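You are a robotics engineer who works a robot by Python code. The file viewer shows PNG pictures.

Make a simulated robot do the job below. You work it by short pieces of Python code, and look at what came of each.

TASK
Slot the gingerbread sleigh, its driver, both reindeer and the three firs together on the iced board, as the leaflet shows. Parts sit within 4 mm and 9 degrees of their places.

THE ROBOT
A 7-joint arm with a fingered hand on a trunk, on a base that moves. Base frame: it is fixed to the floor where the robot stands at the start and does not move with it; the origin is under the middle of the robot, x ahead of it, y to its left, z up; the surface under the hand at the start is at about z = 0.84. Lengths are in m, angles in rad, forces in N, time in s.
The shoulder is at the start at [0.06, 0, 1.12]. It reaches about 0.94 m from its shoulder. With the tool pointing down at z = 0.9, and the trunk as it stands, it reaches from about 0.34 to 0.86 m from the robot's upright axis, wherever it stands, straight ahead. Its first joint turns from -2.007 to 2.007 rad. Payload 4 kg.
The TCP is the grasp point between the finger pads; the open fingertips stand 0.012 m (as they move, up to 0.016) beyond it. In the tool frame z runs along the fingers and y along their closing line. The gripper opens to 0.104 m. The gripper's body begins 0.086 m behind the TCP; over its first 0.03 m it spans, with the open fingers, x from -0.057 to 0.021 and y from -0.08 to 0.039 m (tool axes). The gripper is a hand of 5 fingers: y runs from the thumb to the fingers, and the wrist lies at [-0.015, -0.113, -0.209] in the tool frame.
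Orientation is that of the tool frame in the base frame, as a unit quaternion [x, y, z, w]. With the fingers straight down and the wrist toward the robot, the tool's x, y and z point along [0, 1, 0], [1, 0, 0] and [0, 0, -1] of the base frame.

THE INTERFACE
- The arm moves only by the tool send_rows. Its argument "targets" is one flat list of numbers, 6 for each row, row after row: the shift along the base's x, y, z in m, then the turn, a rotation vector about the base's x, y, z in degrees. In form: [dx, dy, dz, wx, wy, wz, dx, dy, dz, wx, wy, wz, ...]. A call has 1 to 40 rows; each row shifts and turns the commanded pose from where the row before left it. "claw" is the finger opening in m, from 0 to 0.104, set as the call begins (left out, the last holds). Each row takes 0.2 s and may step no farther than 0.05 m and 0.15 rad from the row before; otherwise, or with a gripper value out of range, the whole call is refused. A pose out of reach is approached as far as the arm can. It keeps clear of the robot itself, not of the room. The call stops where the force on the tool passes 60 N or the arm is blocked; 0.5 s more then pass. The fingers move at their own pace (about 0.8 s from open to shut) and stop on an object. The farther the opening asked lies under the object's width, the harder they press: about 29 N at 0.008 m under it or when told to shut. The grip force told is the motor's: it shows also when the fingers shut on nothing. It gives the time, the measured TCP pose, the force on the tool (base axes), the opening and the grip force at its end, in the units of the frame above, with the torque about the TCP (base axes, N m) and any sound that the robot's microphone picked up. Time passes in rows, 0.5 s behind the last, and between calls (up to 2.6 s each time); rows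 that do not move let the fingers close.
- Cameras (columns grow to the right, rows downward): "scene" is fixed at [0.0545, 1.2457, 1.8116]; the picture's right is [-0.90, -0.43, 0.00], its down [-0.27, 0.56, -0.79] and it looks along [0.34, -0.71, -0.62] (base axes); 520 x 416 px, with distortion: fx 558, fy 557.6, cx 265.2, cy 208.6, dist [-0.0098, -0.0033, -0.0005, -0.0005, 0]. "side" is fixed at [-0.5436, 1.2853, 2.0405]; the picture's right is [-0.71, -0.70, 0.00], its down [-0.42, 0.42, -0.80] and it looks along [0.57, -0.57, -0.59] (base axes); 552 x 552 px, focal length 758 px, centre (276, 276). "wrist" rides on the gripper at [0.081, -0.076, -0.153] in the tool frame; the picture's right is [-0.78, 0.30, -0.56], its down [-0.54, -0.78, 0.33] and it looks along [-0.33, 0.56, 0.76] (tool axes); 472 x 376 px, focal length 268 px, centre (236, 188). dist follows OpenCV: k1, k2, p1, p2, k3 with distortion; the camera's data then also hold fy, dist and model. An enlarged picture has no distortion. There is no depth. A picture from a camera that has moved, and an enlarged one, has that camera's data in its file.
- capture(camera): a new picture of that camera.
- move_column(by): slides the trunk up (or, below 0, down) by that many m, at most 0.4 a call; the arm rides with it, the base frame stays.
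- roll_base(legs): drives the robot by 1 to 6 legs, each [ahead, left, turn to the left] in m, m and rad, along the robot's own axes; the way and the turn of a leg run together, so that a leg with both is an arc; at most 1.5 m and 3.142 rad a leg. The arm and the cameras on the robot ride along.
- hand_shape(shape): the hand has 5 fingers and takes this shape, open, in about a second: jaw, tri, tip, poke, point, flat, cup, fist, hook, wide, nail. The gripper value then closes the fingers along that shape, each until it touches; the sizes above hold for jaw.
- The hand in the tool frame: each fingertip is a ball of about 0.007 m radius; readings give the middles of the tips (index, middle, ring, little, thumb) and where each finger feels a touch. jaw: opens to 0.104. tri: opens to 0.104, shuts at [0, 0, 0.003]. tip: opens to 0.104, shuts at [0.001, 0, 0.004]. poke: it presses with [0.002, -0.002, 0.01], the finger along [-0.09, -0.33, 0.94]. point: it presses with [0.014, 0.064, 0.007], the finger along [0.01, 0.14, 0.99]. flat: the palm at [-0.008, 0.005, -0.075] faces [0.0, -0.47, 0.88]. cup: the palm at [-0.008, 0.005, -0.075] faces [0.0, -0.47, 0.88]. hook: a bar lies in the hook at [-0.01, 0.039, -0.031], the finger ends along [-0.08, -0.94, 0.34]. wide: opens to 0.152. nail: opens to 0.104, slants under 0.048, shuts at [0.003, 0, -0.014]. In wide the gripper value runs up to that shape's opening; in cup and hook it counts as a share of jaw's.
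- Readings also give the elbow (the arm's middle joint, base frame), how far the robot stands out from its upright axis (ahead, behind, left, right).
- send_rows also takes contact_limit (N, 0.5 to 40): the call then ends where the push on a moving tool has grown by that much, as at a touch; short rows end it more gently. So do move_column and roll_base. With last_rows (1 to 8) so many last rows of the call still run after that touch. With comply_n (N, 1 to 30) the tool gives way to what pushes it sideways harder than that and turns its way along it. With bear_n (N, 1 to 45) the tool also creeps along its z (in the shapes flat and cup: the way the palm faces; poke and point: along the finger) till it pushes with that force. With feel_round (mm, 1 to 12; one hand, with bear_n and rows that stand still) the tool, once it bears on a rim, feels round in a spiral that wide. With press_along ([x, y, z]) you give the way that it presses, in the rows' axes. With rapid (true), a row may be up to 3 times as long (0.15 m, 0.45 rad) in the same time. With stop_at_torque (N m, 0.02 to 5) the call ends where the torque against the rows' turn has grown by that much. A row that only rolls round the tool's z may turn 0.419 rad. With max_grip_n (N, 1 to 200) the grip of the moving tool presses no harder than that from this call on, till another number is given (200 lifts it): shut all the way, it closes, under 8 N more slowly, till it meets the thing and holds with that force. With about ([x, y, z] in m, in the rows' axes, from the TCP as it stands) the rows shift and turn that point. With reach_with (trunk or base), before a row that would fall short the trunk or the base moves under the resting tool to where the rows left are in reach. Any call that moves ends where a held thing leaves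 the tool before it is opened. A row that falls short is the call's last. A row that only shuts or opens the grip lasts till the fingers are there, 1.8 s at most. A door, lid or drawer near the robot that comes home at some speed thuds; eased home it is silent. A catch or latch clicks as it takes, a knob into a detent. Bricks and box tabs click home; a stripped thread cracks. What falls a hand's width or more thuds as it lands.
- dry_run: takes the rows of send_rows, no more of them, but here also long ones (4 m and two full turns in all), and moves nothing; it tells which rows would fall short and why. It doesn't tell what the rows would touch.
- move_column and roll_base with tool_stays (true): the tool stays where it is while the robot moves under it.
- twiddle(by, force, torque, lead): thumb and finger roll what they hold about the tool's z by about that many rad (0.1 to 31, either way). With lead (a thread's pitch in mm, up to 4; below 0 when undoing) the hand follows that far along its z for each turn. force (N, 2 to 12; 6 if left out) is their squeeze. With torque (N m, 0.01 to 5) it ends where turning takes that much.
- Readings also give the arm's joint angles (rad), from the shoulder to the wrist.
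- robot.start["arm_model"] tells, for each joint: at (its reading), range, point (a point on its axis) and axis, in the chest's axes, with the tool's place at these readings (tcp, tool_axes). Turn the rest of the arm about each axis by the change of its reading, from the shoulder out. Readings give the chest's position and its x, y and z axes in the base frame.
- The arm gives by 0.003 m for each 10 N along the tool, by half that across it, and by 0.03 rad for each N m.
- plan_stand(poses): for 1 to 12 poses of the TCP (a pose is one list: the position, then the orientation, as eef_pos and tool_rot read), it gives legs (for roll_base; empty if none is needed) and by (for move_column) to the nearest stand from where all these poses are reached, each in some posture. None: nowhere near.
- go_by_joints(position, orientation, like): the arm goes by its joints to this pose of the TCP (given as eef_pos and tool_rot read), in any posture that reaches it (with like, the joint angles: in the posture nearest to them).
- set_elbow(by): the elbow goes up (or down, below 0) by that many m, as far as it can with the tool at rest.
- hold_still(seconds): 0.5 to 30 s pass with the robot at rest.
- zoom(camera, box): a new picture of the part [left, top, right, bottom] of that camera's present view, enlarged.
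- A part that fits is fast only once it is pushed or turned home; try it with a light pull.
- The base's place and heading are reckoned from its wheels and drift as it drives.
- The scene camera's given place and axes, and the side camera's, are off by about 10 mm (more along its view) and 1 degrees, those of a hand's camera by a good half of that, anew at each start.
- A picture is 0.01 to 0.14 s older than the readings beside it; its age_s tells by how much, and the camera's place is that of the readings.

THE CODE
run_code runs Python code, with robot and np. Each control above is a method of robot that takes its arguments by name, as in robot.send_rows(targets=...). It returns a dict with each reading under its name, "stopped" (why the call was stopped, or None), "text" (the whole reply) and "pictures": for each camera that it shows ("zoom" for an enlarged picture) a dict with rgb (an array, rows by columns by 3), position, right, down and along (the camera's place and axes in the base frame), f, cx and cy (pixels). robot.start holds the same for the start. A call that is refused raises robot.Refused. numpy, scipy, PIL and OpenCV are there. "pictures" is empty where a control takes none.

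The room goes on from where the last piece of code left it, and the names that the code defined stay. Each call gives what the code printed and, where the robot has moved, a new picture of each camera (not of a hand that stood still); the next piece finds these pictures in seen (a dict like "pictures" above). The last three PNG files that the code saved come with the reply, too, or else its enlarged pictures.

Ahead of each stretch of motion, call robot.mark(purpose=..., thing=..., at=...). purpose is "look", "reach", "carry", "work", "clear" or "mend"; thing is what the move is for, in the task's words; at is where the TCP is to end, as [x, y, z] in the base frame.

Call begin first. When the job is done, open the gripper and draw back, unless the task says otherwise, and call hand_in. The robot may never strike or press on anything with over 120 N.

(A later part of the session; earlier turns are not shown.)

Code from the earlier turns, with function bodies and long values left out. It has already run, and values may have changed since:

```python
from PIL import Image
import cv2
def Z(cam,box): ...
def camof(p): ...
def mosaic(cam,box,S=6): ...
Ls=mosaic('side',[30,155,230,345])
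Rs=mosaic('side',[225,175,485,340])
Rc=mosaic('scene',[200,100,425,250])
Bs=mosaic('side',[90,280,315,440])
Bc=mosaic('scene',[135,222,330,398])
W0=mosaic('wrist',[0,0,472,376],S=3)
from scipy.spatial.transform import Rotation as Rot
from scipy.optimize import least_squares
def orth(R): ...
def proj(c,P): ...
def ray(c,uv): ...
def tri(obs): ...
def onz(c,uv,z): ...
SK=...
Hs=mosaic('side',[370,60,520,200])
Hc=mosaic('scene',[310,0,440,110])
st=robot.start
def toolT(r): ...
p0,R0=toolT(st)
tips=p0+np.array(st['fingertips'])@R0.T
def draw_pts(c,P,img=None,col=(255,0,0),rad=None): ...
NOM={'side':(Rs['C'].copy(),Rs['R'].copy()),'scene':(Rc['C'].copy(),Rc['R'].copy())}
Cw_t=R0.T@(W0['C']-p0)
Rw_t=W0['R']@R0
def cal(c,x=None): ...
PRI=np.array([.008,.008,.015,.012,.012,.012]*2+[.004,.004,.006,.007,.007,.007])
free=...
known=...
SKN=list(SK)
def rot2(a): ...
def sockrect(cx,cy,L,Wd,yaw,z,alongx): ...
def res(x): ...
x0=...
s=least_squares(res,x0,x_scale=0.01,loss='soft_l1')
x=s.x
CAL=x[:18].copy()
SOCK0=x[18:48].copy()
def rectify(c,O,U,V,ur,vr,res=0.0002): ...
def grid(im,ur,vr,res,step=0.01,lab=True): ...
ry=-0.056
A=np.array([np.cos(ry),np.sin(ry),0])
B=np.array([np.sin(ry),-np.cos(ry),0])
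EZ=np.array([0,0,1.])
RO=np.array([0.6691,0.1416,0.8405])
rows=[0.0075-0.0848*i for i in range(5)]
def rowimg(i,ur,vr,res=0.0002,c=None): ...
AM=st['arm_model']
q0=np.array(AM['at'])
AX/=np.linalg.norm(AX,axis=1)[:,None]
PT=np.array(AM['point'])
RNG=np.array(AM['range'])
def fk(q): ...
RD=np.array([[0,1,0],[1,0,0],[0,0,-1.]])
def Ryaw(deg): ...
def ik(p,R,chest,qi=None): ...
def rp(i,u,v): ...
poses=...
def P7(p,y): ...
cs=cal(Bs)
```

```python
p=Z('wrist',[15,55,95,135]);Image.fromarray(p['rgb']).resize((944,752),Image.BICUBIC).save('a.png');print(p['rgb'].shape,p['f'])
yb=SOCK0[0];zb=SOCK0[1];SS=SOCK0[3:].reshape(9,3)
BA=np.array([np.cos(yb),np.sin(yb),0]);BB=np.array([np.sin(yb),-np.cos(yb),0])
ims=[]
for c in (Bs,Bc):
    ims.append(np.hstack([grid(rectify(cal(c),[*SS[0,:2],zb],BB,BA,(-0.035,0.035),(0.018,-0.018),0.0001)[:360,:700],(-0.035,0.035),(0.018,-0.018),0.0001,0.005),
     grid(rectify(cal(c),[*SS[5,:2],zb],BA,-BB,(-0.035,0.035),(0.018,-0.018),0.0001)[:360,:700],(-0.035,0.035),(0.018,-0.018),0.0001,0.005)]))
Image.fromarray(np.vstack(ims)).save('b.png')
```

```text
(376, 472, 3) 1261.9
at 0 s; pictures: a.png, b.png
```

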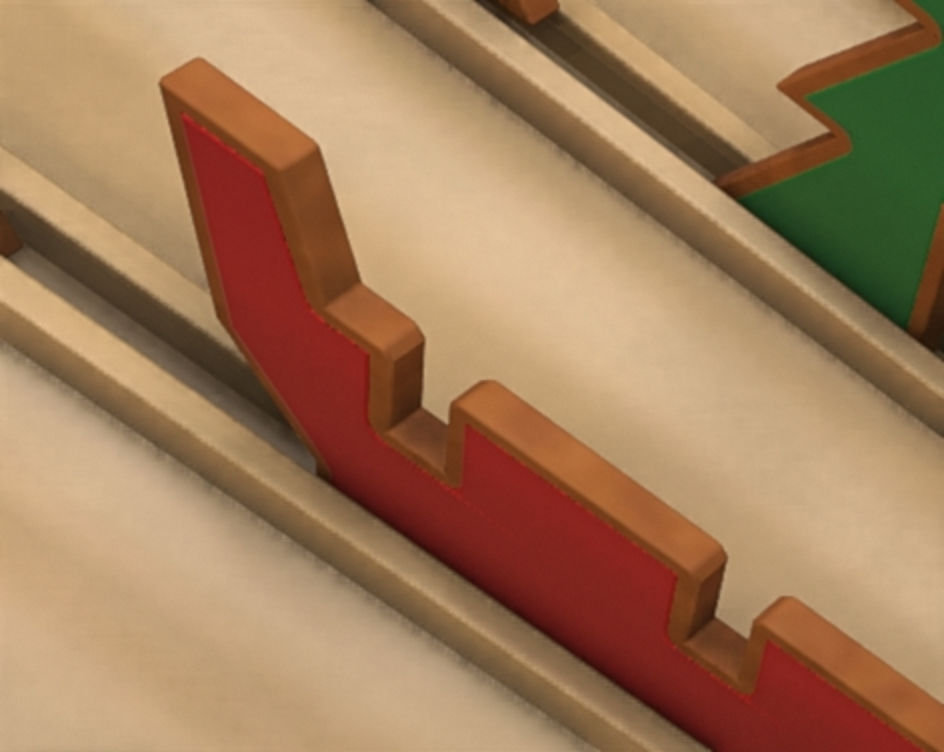

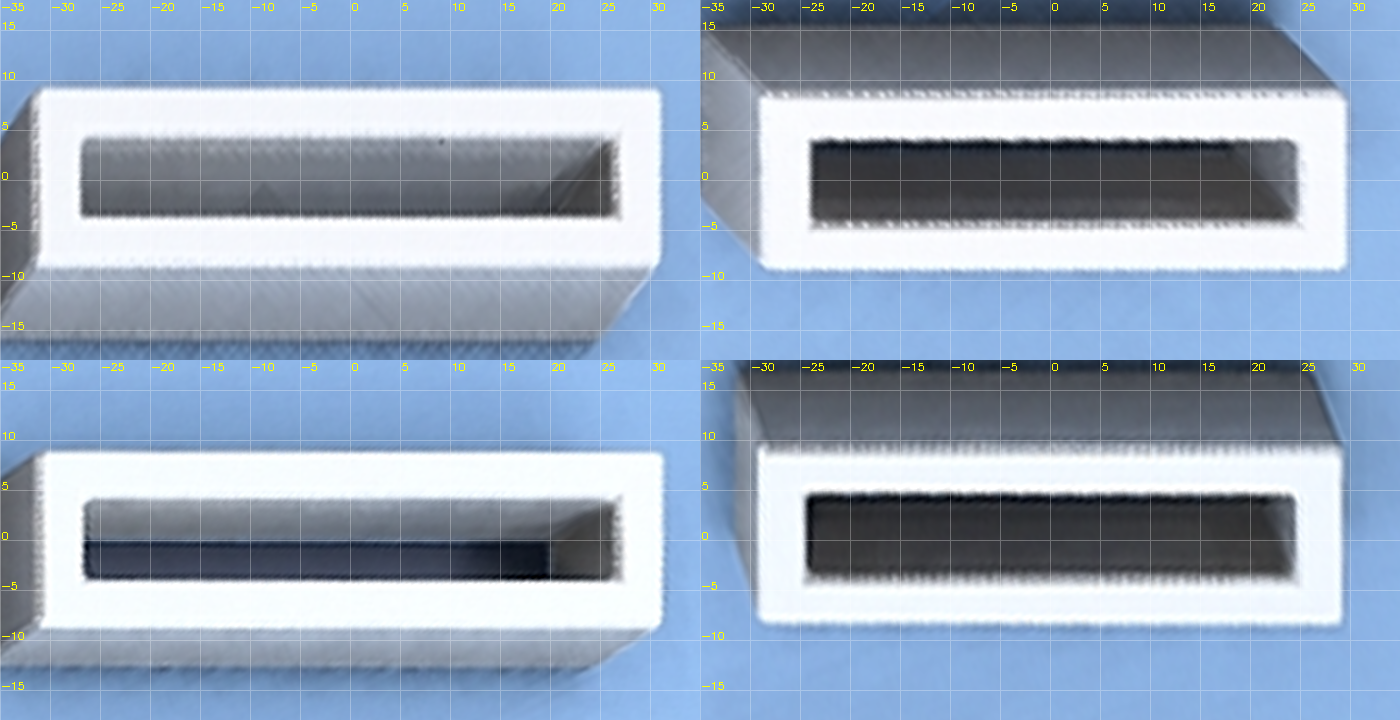

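```python
lib=r'''
import numpy as np, cv2
from scipy.spatial.transform import Rotation as Rot
from scipy.optimize import least_squares
from scipy import ndimage as ndi
def sym(h):
    h=np.array(h,float);m=h[::-1]*[-1,1]
    if abs(h[-1,0])<1e-9: m=m[1:]
    if abs(h[0,0])<1e-9: m=m[:-1]
    return np.vstack([h,m])
def ccw(p):
    a=np.sum(p[:,0]*np.roll(p[:,1],-1)-p[:,1]*np.roll(p[:,0],-1));return p if a>0 else p[::-1]
class Shape:
    # loops: list of polygons (m) in (u,v); first ccw, holes cw; thickness along n
    def __init__(s,loops,t,kind='part',inlay=None):
        s.loops=[np.array(l,float) for l in loops];s.t=t;s.kind=kind;s.inlay=inlay;s.build()
    def build(s):
        al=np.vstack(s.loops);s.lo=al.min(0)-0.01;s.hi=al.max(0)+0.01;s.res=0.0002
        n=((s.hi-s.lo)/s.res).astype(int)+1;m=np.zeros((n[1],n[0]),np.uint8)
        for i,l in enumerate(s.loops): cv2.fillPoly(m,[np.round((l-s.lo)/s.res*16).astype(np.int32)],0 if i else 1,8,4)
        s.sdf=((ndi.distance_transform_edt(m==0)-ndi.distance_transform_edt(m==1))*s.res).astype(np.float32)
    def sd(s,uv):
        i=np.round((uv-s.lo)/s.res).astype(int);H,W=s.sdf.shape
        ok=(i[...,0]>=0)&(i[...,0]<W)&(i[...,1]>=0)&(i[...,1]<H)
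        return np.where(ok,s.sdf[np.clip(i[...,1],0,H-1),np.clip(i[...,0],0,W-1)],0.01)
# object: dict(sh,R (columns u,v,n),p)
def hidden(P,C,o,margin=0.0):
    sh=o['sh'];a=(P-o['p'])@o['R'];c=(C-o['p'])@o['R'];d=c-a
    lo=np.r_[sh.lo+0.008,-sh.t/2-margin];hi=np.r_[sh.hi-0.008,sh.t/2+margin]
    d=np.where(np.abs(d)<1e-9,1e-9,d)
    t1=(lo-a)/d;t2=(hi-a)/d
    tn=np.maximum(np.minimum(t1,t2).max(1),0);tf=np.minimum(np.maximum(t1,t2).min(1),1)
    k=np.where(tf>tn)[0];out=np.zeros(len(P),bool)
    if len(k):
        ts=tn[k,None]+(tf-tn)[k,None]*np.linspace(0,1,24)
        q=a[k,None,:2]+ts[...,None]*d[k,None,:2]
        out[k]=(sh.sd(q)<margin).any(1)
    return out
def samples(o,C,step=0.002,endgap=0.0012):
    # rows: loop, edge idx, frac, side(n sign or frac), type(0 sil,1 crease,2 inlay,3 cross sil)
    sh=o['sh'];c=(C-o['p'])@o['R'];rows=[]
    for li,l in enumerate(sh.loops):
        N=len(l);e=np.roll(l,-1,0)-l;L=np.linalg.norm(e,axis=1);nr=np.c_[e[:,1],-e[:,0]]/np.maximum(L,1e-9)[:,None]
        vw=c-np.c_[l+e/2,np.zeros(N)];vw/=np.linalg.norm(vw,axis=1)[:,None]
        fc=np.sum(vw[:,:2]*nr,1)
        for i in range(N):
            if L[i]>2*endgap+0.0003:
                n=max(1,int((L[i]-2*endgap)/step)+1);fr=(endgap+(np.arange(n)+0.5)/n*(L[i]-2*endgap))/L[i]
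                sg=np.sign(vw[i,2])
                for f in fr:
                    if fc[i]>0:
                        rows.append((li,i,f,-sg,0))
                        if fc[i]>0.12 and abs(vw[i,2])>0.12: rows.append((li,i,f,sg,1))
                    else: rows.append((li,i,f,sg,0))
                    if sh.inlay and abs(vw[i,2])>0.25 and min(f,1-f)*L[i]>0.0028: rows.append((li,i,f,sg,2))
            j=i-1;cr=e[j,0]*e[i,1]-e[j,1]*e[i,0]
            if cr>0 and fc[i]*fc[j]<0:
                for f in (-0.5,0,0.5): rows.append((li,i,0,f,3))
    return np.array(rows,float).reshape(-1,5)
def local(sh,S,loops=None,t=None,ins=None):
    loops=sh.loops if loops is None else loops;t=sh.t if t is None else t
    ins=(sh.inlay or (0,0)) if ins is None else ins
    off=np.cumsum([0]+[len(l) for l in loops]);al=np.vstack(loops);nx=np.vstack([np.roll(l,-1,0) for l in loops])
    i=(off[S[:,0].astype(int)]+S[:,1]).astype(int);e=nx[i]-al[i];d=e/np.linalg.norm(e,axis=1)[:,None];nr=np.c_[d[:,1],-d[:,0]]
    il=(S[:,4]==2)
    P=np.c_[al[i]+e*S[:,2:3]-nr*(il*ins[0])[:,None],S[:,3]*(t/2+il*ins[1])]
    T=np.c_[d,np.zeros(len(d))];T[S[:,4]==3]=[0,0,1]
    return P,T,np.c_[nr,np.zeros(len(d))]
def proj(c,P):
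    q=(np.atleast_2d(P)-c['C'])@c['R'].T;z=np.maximum(q[:,2],1e-3)
    return np.c_[c['f']*q[:,0]/z+c['cx']-0.5,c['f']*q[:,1]/z+c['cy']-0.5]
def visible(o,c,others,step=0.002):
    S=samples(o,c['C'],step);P,T,N=local(o['sh'],S)
    Pw=P@o['R'].T+o['p'];q=proj(c,Pw);H,W=c['img'].shape[:2]
    ok=(q[:,0]>8)&(q[:,0]<W-8)&(q[:,1]>8)&(q[:,1]<H-8)&((Pw-c['C'])@c['R'][2]>0.03)
    S,P,T,N,Pw=S[ok],P[ok],T[ok],N[ok],Pw[ok]
    if not len(S): return S
    v=c['C']-Pw;v/=np.linalg.norm(v,axis=1)[:,None]
    Pn=(P+N*0.0004*(S[:,4:5]!=2)+np.c_[0*S[:,:2],np.where(S[:,4]==3,0,S[:,3])*0.0004])@o['R'].T+o['p']+v*0.0008
    h=hidden(Pn,c['C'],o,-0.0001)
    for b in others:
        if b is not o and b['sh'] is not o['sh'] or (b is not o and np.linalg.norm(b['p']-o['p'])>1e-6): h|=hidden(Pw+v*0.002,c['C'],b,0.0005)
    for (a,b,r) in c.get('caps',[]):
        ts=np.linspace(0,1,6)[:,None];Q=a+(b-a)*ts
        for x in Q:
            w=x-Pw;s=np.sum(w*v,1);h|=(s>0)&(np.linalg.norm(w-s[:,None]*v,axis=1)<r)
    return S[~h]
def feat(c):
    if 'F' not in c['cache']:
        im=cv2.GaussianBlur(c['img'].astype(np.float32),(0,0),0.8);c['cache']['F']=np.sqrt(im+4)*8
    return c['cache']['F']
def search(o,c,S,rng):
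    # rng in m ; returns target px, normal, strength
    P,T,N=local(o['sh'],S);Pw=P@o['R'].T+o['p'];q=proj(c,Pw);tq=proj(c,Pw+T@o['R'].T*1e-4)-q
    ln=np.linalg.norm(tq,axis=1);tq/=ln[:,None];nq=np.c_[tq[:,1],-tq[:,0]]
    pp=c['f']/((Pw-c['C'])@c['R'][2]);rp=np.maximum(rng*pp,1.5)
    # make the normal point outward
    outw=N.copy();m=S[:,4]==3
    cen=proj(c,Pw+(outw+np.c_[0*S[:,:2],np.where(S[:,4]==0,S[:,3],0)])@o['R'].T*1e-4)-q
    nq*=np.where(np.sum(cen*nq,1)<0,-1,1)[:,None]
    K=int(np.ceil(rp.max()))+3;ds=np.arange(-K,K+0.01,0.5);F=feat(c);prof=0
    for w in (-1.5,0,1.5):
        X=q[:,None]+ds[None,:,None]*nq[:,None]+w*tq[:,None]
        prof=prof+cv2.remap(F,X[...,0].astype(np.float32),X[...,1].astype(np.float32),cv2.INTER_LINEAR)/3
    df=prof[:,4:]-prof[:,:-4];dd=ds[2:-2]
    g=np.linalg.norm(df,axis=2)
    lum=df.mean(2);ch=np.linalg.norm(df-lum[...,None],axis=2)
    if o['sh'].kind=='part':
        g=np.sqrt(lum**2+9*ch**2)
        il=S[:,4]==2
        if il.any(): g[il]=np.maximum(0,df[il]@np.array(o['sh'].idir))*3
    pk=(g[:,1:-1]>=g[:,:-2])&(g[:,1:-1]>g[:,2:])&(np.abs(dd[1:-1])<=rp[:,None])
    sc=np.where(pk,np.sqrt(g[:,1:-1])*np.exp(-0.5*(dd[1:-1]/rp[:,None])**2),0)
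    k=sc.argmax(1)+1;i=np.arange(len(S));a,b,e=g[i,k-1],g[i,k],g[i,k+1]
    d=dd[k]+0.5*0.5*(a-e)/np.minimum(a-2*b+e,-1e-6)
    good=(sc.max(1)>0)&(b>(5 if o['sh'].kind!='rail' else 3.5))&(ln/pp/1e-4>0.2)
    if o['sh'].kind=='part':
        # ginger colour just inside
        kk=np.clip(k+2-np.round(np.where(S[:,4]==2,-1,1)*np.clip(pp*0.0006,2,5)*2).astype(int),0,len(ds)-1);col=(prof[i,kk]/8)**2
        good&=(col[:,0]>1.12*col[:,1])&(col[:,0]>1.25*col[:,2])
    if o['sh'].kind=='sock':
        k1=np.clip(k+2-5,0,len(ds)-1);k2=np.clip(k+2+5,0,len(ds)-1);c1=(prof[i,k1]/8)**2;c2=(prof[i,k2]/8)**2
        good&=(c1[:,0]<1.45*c1[:,2])&(c2[:,0]<1.45*c2[:,2])&(np.maximum(c1.min(1),c2.min(1))>120)
    return S[good],(q+d[:,None]*nq)[good],nq[good],pp[good],d[good]
def overlay(c,objs,others=None,col=(255,255,0),box=None,sc=1,img=None):
    im=(c['img'] if img is None else img).copy()
    x0=y0=0
    if box is not None: x0,y0=max(0,int(box[0])),max(0,int(box[1]));im=im[y0:int(box[3]),x0:int(box[2])]
    if sc!=1: im=cv2.resize(im,None,fx=sc,fy=sc,interpolation=cv2.INTER_CUBIC)
    im=np.ascontiguousarray(im)
    for o in objs:
        S=visible(o,c,objs if others is None else others,0.0012)
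        if not len(S): continue
        S=S[S[:,4]!=2]
        q=(proj(c,local(o['sh'],S)[0]@o['R'].T+o['p'])-[x0,y0]+0.5)*sc-0.5
        for a in q: cv2.circle(im,(int(a[0]*16),int(a[1]*16)),12,col if o['sh'].kind=='part' else (255,0,255),-1,cv2.LINE_AA,4)
    return im
'''
open('lib.py','w').write(lib);exec(lib)
sw=4.2
def fbase(tab,sh,a,b,c,d,top,tw,sb): return [(tab,1),(tab,13.3),(sh,13.3),a,b,c,d,(tw,top),(sw+1,top),(sw,top-1.2),(sw,sb)]
def ftop(st,w,a,b,c,d,top): return [(sw,st),(sw,2.2),(sw+1,1),(w,1),a,b,c,d,(0,top)]
crossb=[(30-sw-1,1),(30-sw,2.2),(30-sw,16.5),(30+sw,16.5),(30+sw,2.2),(30+sw+1,1),(45,1)]
def uslot(u,top,bot): return [(u+sw+1,top),(u+sw,top-1.2),(u+sw,bot),(u-sw,bot),(u-sw,top-1.2),(u-sw-1,top)]
def dslot(u,top): return [(u-sw-1,1),(u-sw,2.2),(u-sw,top),(u+sw,top),(u+sw,2.2),(u+sw+1,1)]
HP={'fb1':fbase(24.5,46,(25,51.5),(35.5,51.5),(16,86),(24,86),101.5,10,56.5),
'fb2':fbase(20.5,38,(20.5,45),(29.5,45),(13,73.5),(19.5,73.5),83.3,9.5,47.5),
'fb3':fbase(16.5,30,(16,39.3),(23,39.3),(10.5,62),(15.5,62),68,10,39.7),
'ft1':ftop(46,46,(25,40.5),(36,40.5),(16,74.5),(24.5,74.5),109.7),
'ft2':ftop(37,38,(20.5,34),(29,34),(13,61.5),(20,61.5),91.5),
'ft3':ftop(29.5,30,(16,28),(23.3,28),(10.5,50.5),(16,50.5),75.8),
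'drv':[(sw,15),(sw,2.2),(sw+1,1),(17.5,1),(14.5,37),(29,45),(27,53.5),(7.5,52),(13.5,61),(13,74),(0,81.5)],
'red':crossb+[(45,45.5),(33,63),(0,70)],'blue':crossb+[(45,35),(24,38),(0,52.5)],'yel':crossb+[(45,34.5),(sw+1,34.5),(sw,33.3),(sw,20)],
'leg':[(0,17),(10,1),(23,1),(22,25),(15,52.5),(sw+1,52.5),(sw,51.3),(sw,39)],
'ant':[(sw,11.5),(sw,2.2),(sw+1,1),(12,1),(13.5,17.5),(31.5,26),(32,34),(23,31),(22.5,46.5),(16,46.5),(11.5,28),(0,24.5)]}
FP={'side':[(60,1),(60,11),(76,25),(79.5,52.5),(66,55.5),(59.5,50)]+uslot(45,50,32)+uslot(0,50,32)+uslot(-45,50,32)+[(-58.5,50),(-64.5,72),(-79.5,72),(-73.5,31),(-60,11),(-60,1)],
'body':[(-38,1)]+dslot(-24,12)+dslot(24,12)+[(37,1),(43.5,20),(46,40),(61,42.3),(61,50.5),(46,60.3)]+uslot(36,60.2,49.5)+[(24.5,60),(21.5,29.5),(-37,28.5),(-45.5,35)]}
HP={k:(np.array(v,float)-[0,1])/1000 for k,v in HP.items()};FP={k:(np.array(v,float)-[0,1])/1000 for k,v in FP.items()}
IDIR={'f':(1,-0.6,-0.2),'side':(-0.3,1,0.2),'red':(-0.3,1,0.2),'blue':(0.7,0,-0.7),'yel':(0,-0.9,0.5)}
SH={}
def mkshapes(t,ins):
    for k in list(HP)+list(FP):
        l=sym(HP[k]) if k in HP else FP[k]
        idr=IDIR.get(k,IDIR['f'] if k[0]=='f' else None)
        s=Shape([l],t,'part',ins if (idr is not None and k not in('yel',)) else None);s.idir=idr;s.name=k
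        if k in SH: SH[k].__dict__.update(s.__dict__)
        else: SH[k]=s
mkshapes(0.007,(0.0018,0.0003))
PL={'fb1':('fb1',0,56),'ft1':('ft1',0,176.5),'ft2':('ft2',1,48),'sideA':('side',1,194.3),'fb2':('fb2',1,340.3),'sideB':('side',2,90.5),'drv':('drv',2,229.3),'bodyA':('body',2,335.2),'red':('red',2,471.8),
'blue':('blue',3,57),'fb3':('fb3',3,161.5),'legA':('leg',3,244.3),'bodyB':('body',3,344.2),'ft3':('ft3',3,465),'legB':('leg',4,35),'antA':('ant',4,120.7),'yel':('yel',4,228),'legC':('leg',4,327),'antB':('ant',4,412.3),'legD':('leg',4,498)}
RR=np.c_[B,EZ,-A]
OB={k:dict(sh=SH[s],R=RR.copy(),p=RO+A*(rows[i]+0.0035)+B*u/1000+EZ*0.001,name=k) for k,(s,i,u) in PL.items()}
def rect(a,b): return np.array([[-a,-b],[a,-b],[a,b],[-a,b]])/2
RAIL=Shape([rect(0.562,0.006)],0.009,'rail')
RAILS=[dict(sh=RAIL,R=np.c_[B,A,EZ],p=RO+A*(rows[i]+0.0035+s*0.0078)+B*0.281+EZ*0.0055,name='r%d%d'%(i,s)) for i in range(5) for s in(-1,1)]
SO={}
for k,v in zip(SKN,SS):
    sh=Shape([rect(v[2]+0.0005,0.0172),rect(v[2]-0.0085,0.0082)[::-1]],0.010,'sock')
    SO[k]=dict(sh=sh,R=np.c_[BA,-BB,EZ] if k[0]=='L' else np.c_[BB,BA,EZ],p=np.array([v[0],v[1],zb-0.005]),name=k)
for c in (Rs,Rc,Bs,Bc,W0): c['cache']={}
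allo=list(OB.values())+RAILS+list(SO.values())
Image.fromarray(overlay(cal(Rs),allo)).save('a.png');Image.fromarray(overlay(cal(Rc),allo)).save('b.png');Image.fromarray(overlay(cal(W0),allo)).save('c.png')
```

```text
at 0 s; pictures: a.png, b.png, c.png
```

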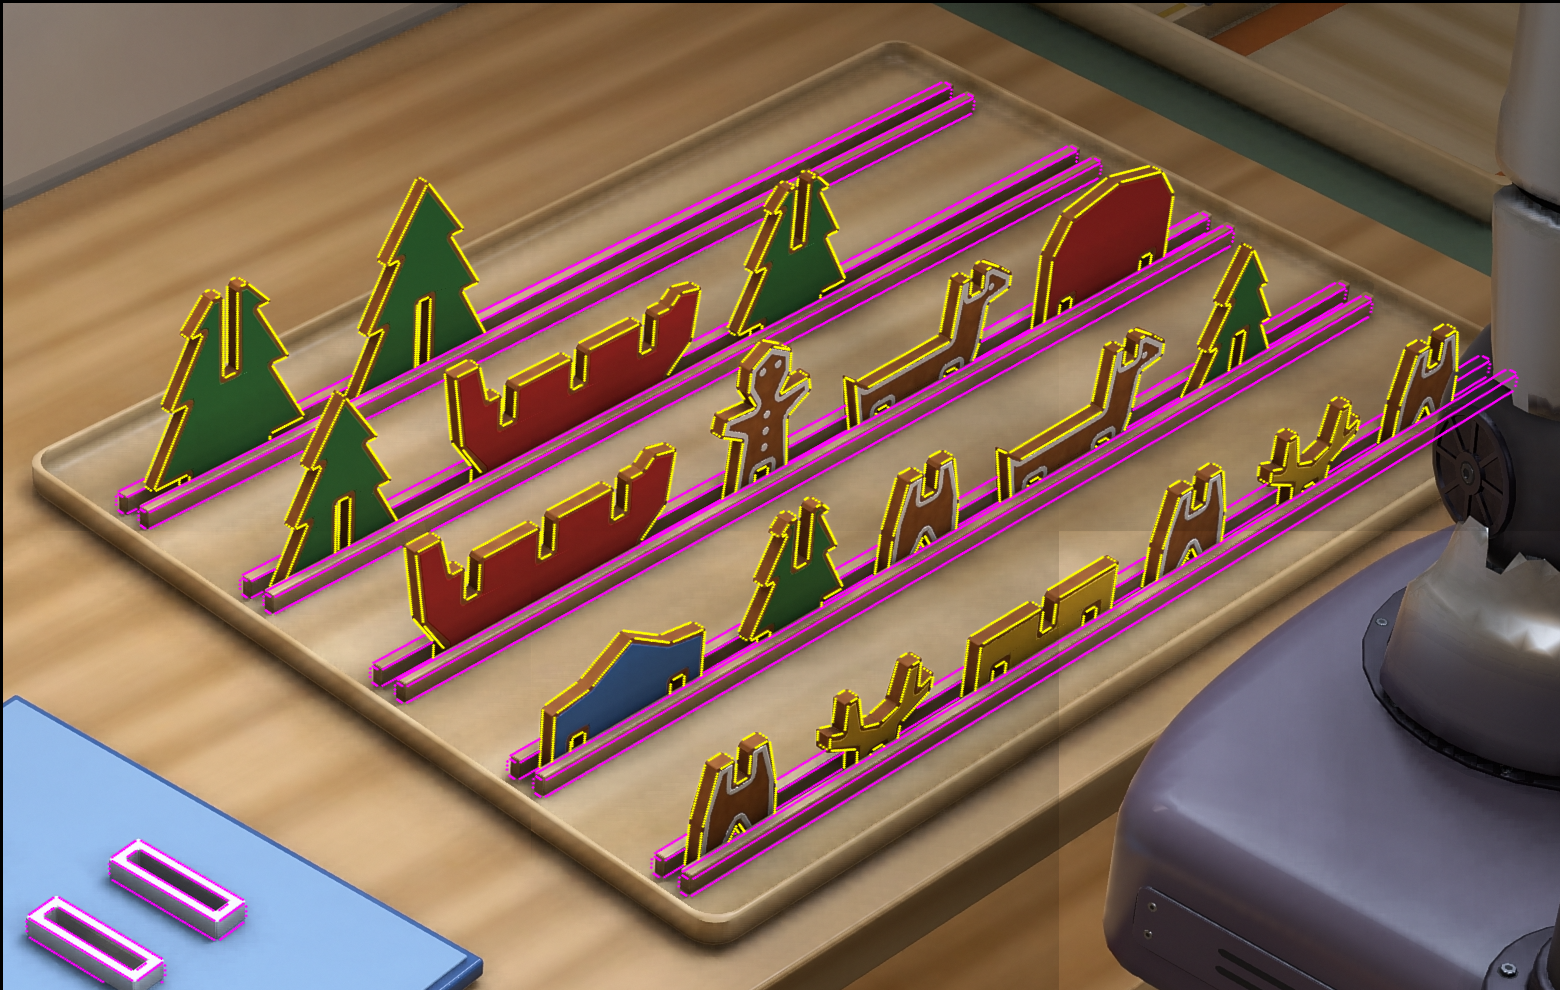

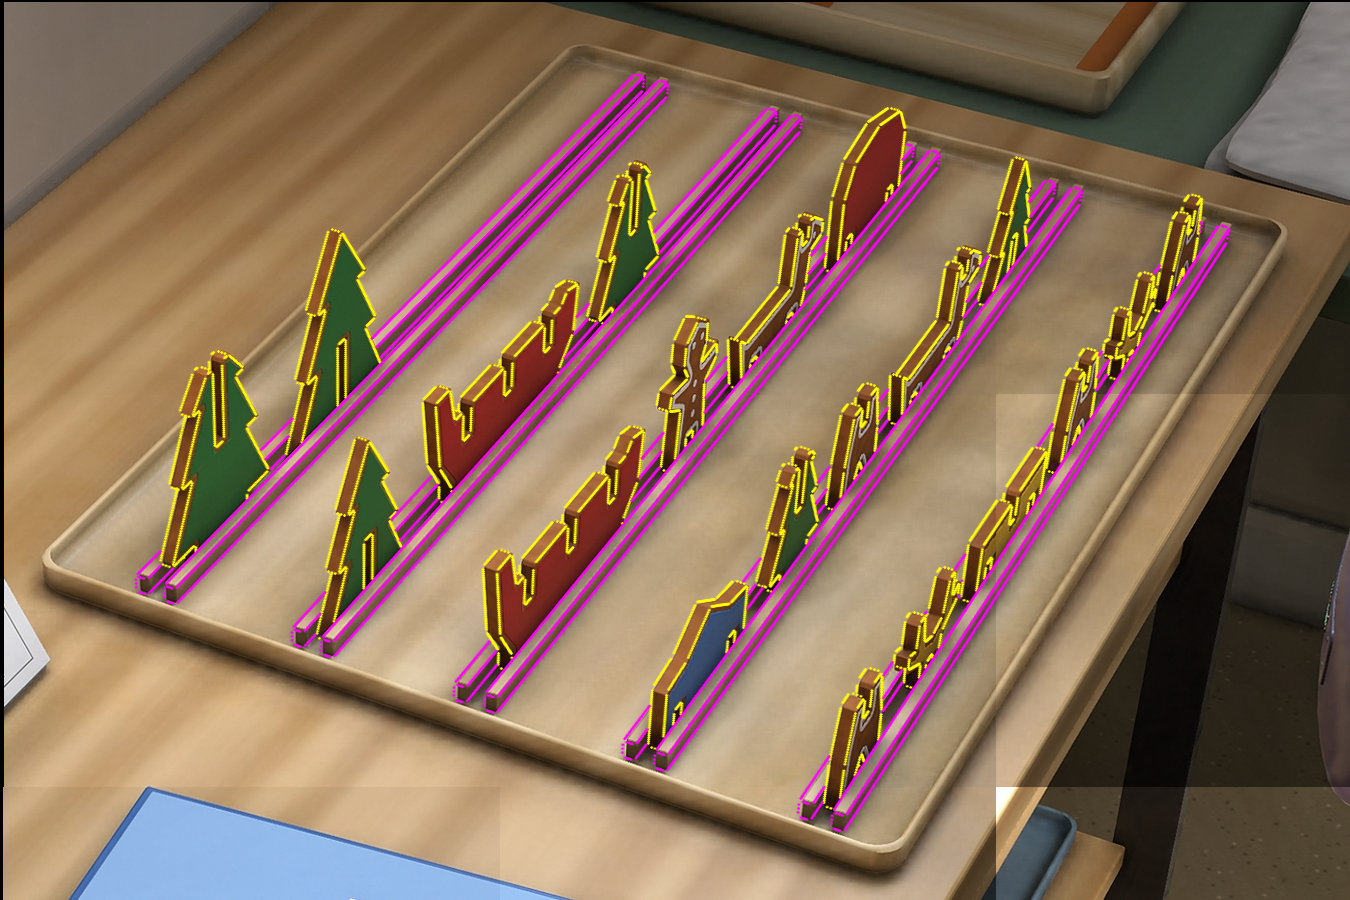

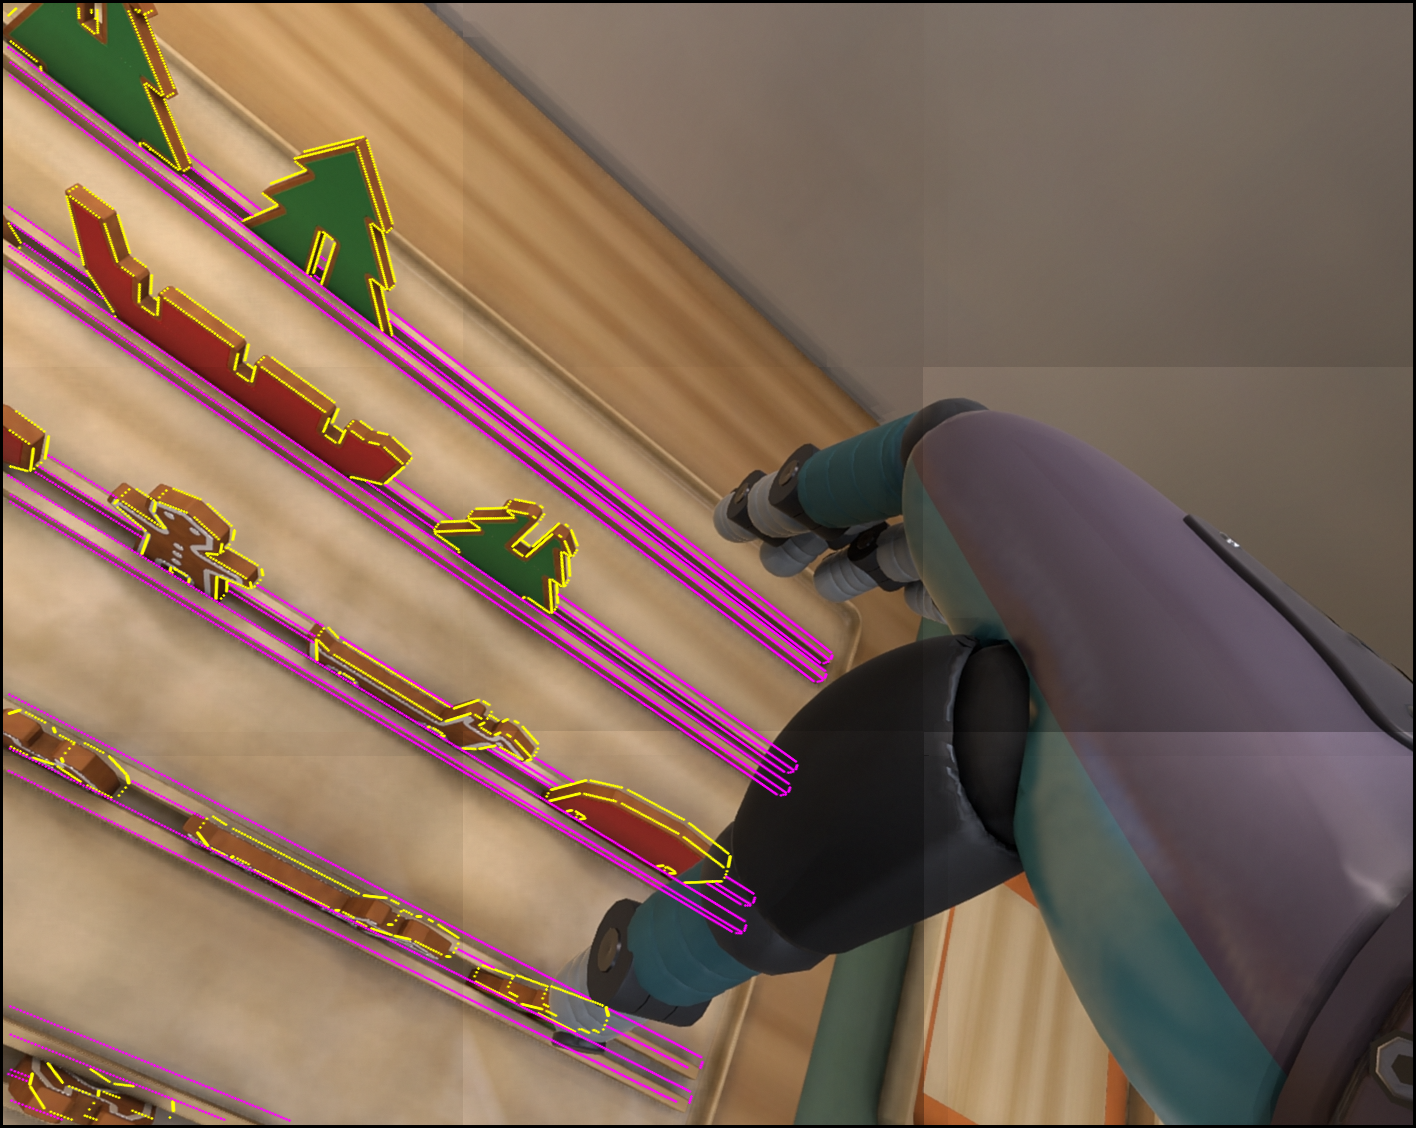

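```python
def dry(seq,p=p0,R=R0):
    t=[]
    for P,y in seq:
        Rn=Ryaw(y);t+=list(np.array(P)-p)+list(np.degrees(Rot.from_matrix(Rn@R.T).as_rotvec()));p=np.array(P);R=Rn
    return robot.dry_run(targets=[float(a) for a in t])['text']
sh=np.array([0.05,-0.17,0])
for ks in (['fb1','F1','fb2','ft1','F1t'],['ft3','F1t','blue','cross'],['red','cross','leg','L2'],['leg3','L4','ant','L2']):
    print(ks,dry([(np.array(poses[k][0])+sh,poses[k][1]) for k in ks]))
```

```text
['fb1', 'F1', 'fb2', 'ft1', 'F1t'] every row is in reach
fingertips at the last pose, as now bent (base frame): [[0.578, 0.5, 1.017], [0.595, 0.502, 1.016], [0.612, 0.503, 1.02], [0.627, 0.502, 1.039], [0.591, 0.383, 1.018]]
['ft3', 'F1t', 'blue', 'cross'] every row is in reach
fingertips at the last pose, as now bent (base frame): [[0.459, 0.508, 0.917], [0.476, 0.51, 0.916], [0.493, 0.511, 0.92], [0.508, 0.51, 0.939], [0.472, 0.391, 0.918]]
['red', 'cross', 'leg', 'L2'] every row is in reach
fingertips at the last pose, as now bent (base frame): [[0.432, 0.281, 0.877], [0.449, 0.283, 0.876], [0.466, 0.284, 0.88], [0.481, 0.283, 0.899], [0.445, 0.164, 0.878]]
['leg3', 'L4', 'ant', 'L2'] every row is in reach
fingertips at the last pose, as now bent (base frame): [[0.432, 0.281, 0.877], [0.449, 0.283, 0.876], [0.466, 0.284, 0.88], [0.481, 0.283, 0.899], [0.445, 0.164, 0.878]]
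at 0 s; pictures: scene, wrist, side
```

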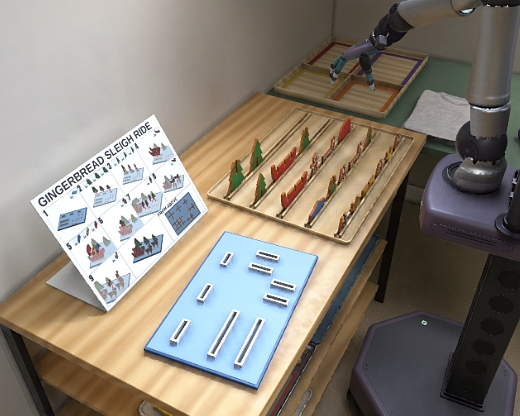

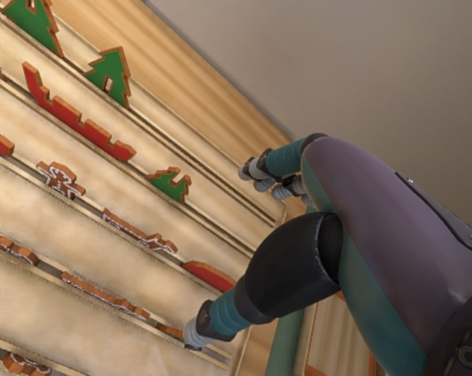

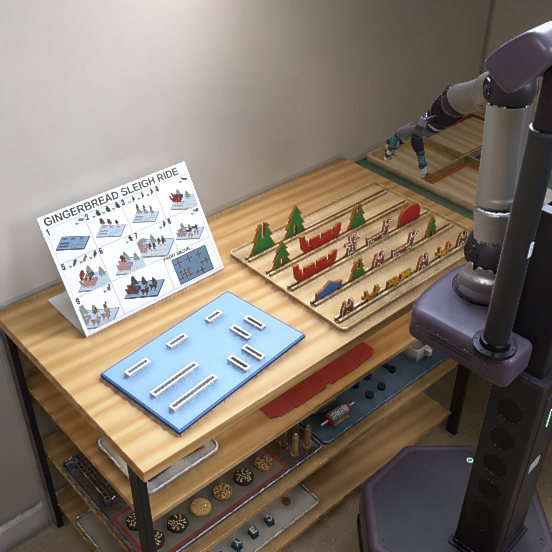

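```python
robot.mark(purpose='reach',thing='large fir, lower half',at=[0.677,0.085,0.885])
r=robot.roll_base(legs=[[-0.05,0.17,0.0]]);print(r['text'])
r=robot.hand_shape(shape='tip');print(r['text'])
LAST=r
```

```text
clock: 1.9
eef_pos: [0.3947, -0.0433, 1.0955]
tool_rot: [0.707, 0.708, 0.0, -0.001]
ft_force: [-0.4, 1.2, 0.0]
ft_torque: [-0.03, 0.02, 0.01]
finger_gap: 0.104
grip_force: 0.1
shape: jaw
fingertips: [[0.0065, 0.0582, 0.003], [-0.011, 0.0594, 0.0038], [-0.0278, 0.0592, 0.0001], [-0.0429, 0.0568, -0.0191], [0.0004, -0.0587, 0.0031]]
joint angles: [0.429, 0.129, -0.288, 1.929, 0.717, 0.7, -1.176]
elbow: [0.0494, 0.1497, 1.466]
trunk travel left (down, up): [-0.7, 0.29]
robot x, y, heading: [-0.0496, 0.1672, 0.0]
stands out: [0.521, 0.276, 0.276, 0.284]
chest position: [-0.0501, 0.1684, 1.1202]
chest axes: [[1.0, -0.0007, -0.0007], [0.0007, 1.0, -0.0002], [0.0007, 0.0002, 1.0]]
clock: 2.8
eef_pos: [0.3946, -0.0434, 1.0955]
tool_rot: [0.707, 0.707, 0.0, -0.001]
ft_force: [-0.7, 0.2, -0.2]
ft_torque: [0.01, 0.01, -0.01]
finger_gap: 0.1033
grip_force: 0.1
shape: tip
fingertips: [[0.0006, 0.0576, 0.0025], [-0.0094, -0.0025, -0.0455], [-0.0246, -0.0071, -0.0521], [-0.0365, -0.0085, -0.056], [0.0004, -0.0587, 0.0031]]
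joint angles: [0.429, 0.127, -0.288, 1.929, 0.717, 0.7, -1.176]
elbow: [0.0489, 0.1511, 1.468]
trunk travel left (down, up): [-0.7, 0.29]
robot x, y, heading: [-0.0496, 0.1675, 0.0]
stands out: [0.512, 0.276, 0.276, 0.284]
chest position: [-0.0502, 0.1686, 1.1202]
chest axes: [[1.0, -0.0008, -0.0008], [0.0008, 1.0, -0.0001], [0.0008, 0.0001, 1.0]]
at 3 s; pictures: scene, wrist, side
```

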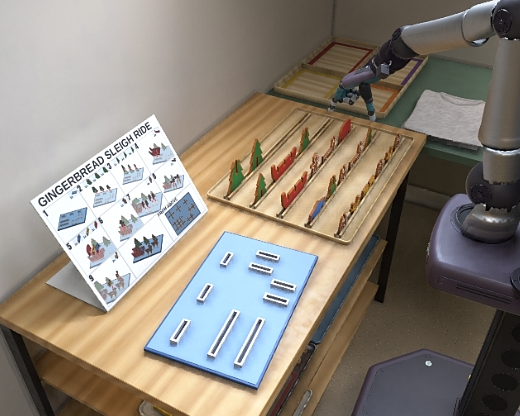

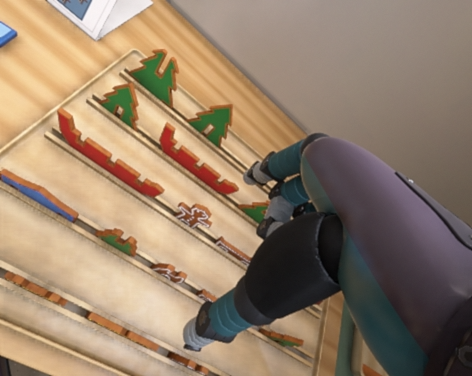

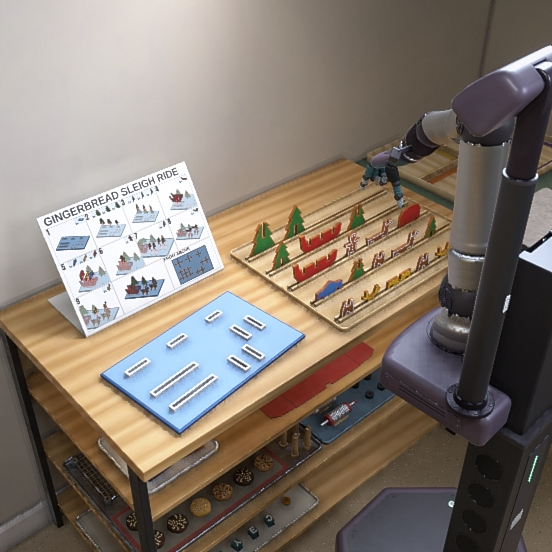

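```python
def view(cam,box,S=6):
    c=mosaic(cam,box,S);c['R']=orth(c['R']);c['cam']=cam;c['cache']={}
    if cam=='wrist':
        c['C0']=c['C'].copy();c['R0']=c['R'].copy()
    return c
W1=view('wrist',[0,0,380,376],4)
H1s=view('side',[345,125,435,215]);H1c=view('scene',[315,50,400,125])
p1,R1=toolT(LAST);tips1=p1+np.array(LAST['fingertips'])@R1.T
print(R1.T@(W1['C']-p1),W1['R']@R1)
a=draw_pts(cal(H1s),tips1,rad=0.007);b=draw_pts(cal(H1c),tips1,rad=0.007)
b=np.pad(b,((0,a.shape[0]-b.shape[0]),(0,0),(0,0)))
Image.fromarray(cv2.resize(np.hstack([a,b]),None,fx=1.5,fy=1.5,interpolation=cv2.INTER_CUBIC)).save('a.png')
Image.fromarray(draw_pts(cal(W1),tips1,img=overlay(cal(W1),allo),rad=0.007)).save('b.png')
```

```text
[ 0.0806 -0.0774 -0.1526] [[-0.7757  0.2963 -0.5572]
 [-0.535  -0.777   0.3318]
 [-0.3346  0.5555  0.7613]]
at 3 s; pictures: a.png, b.png
```

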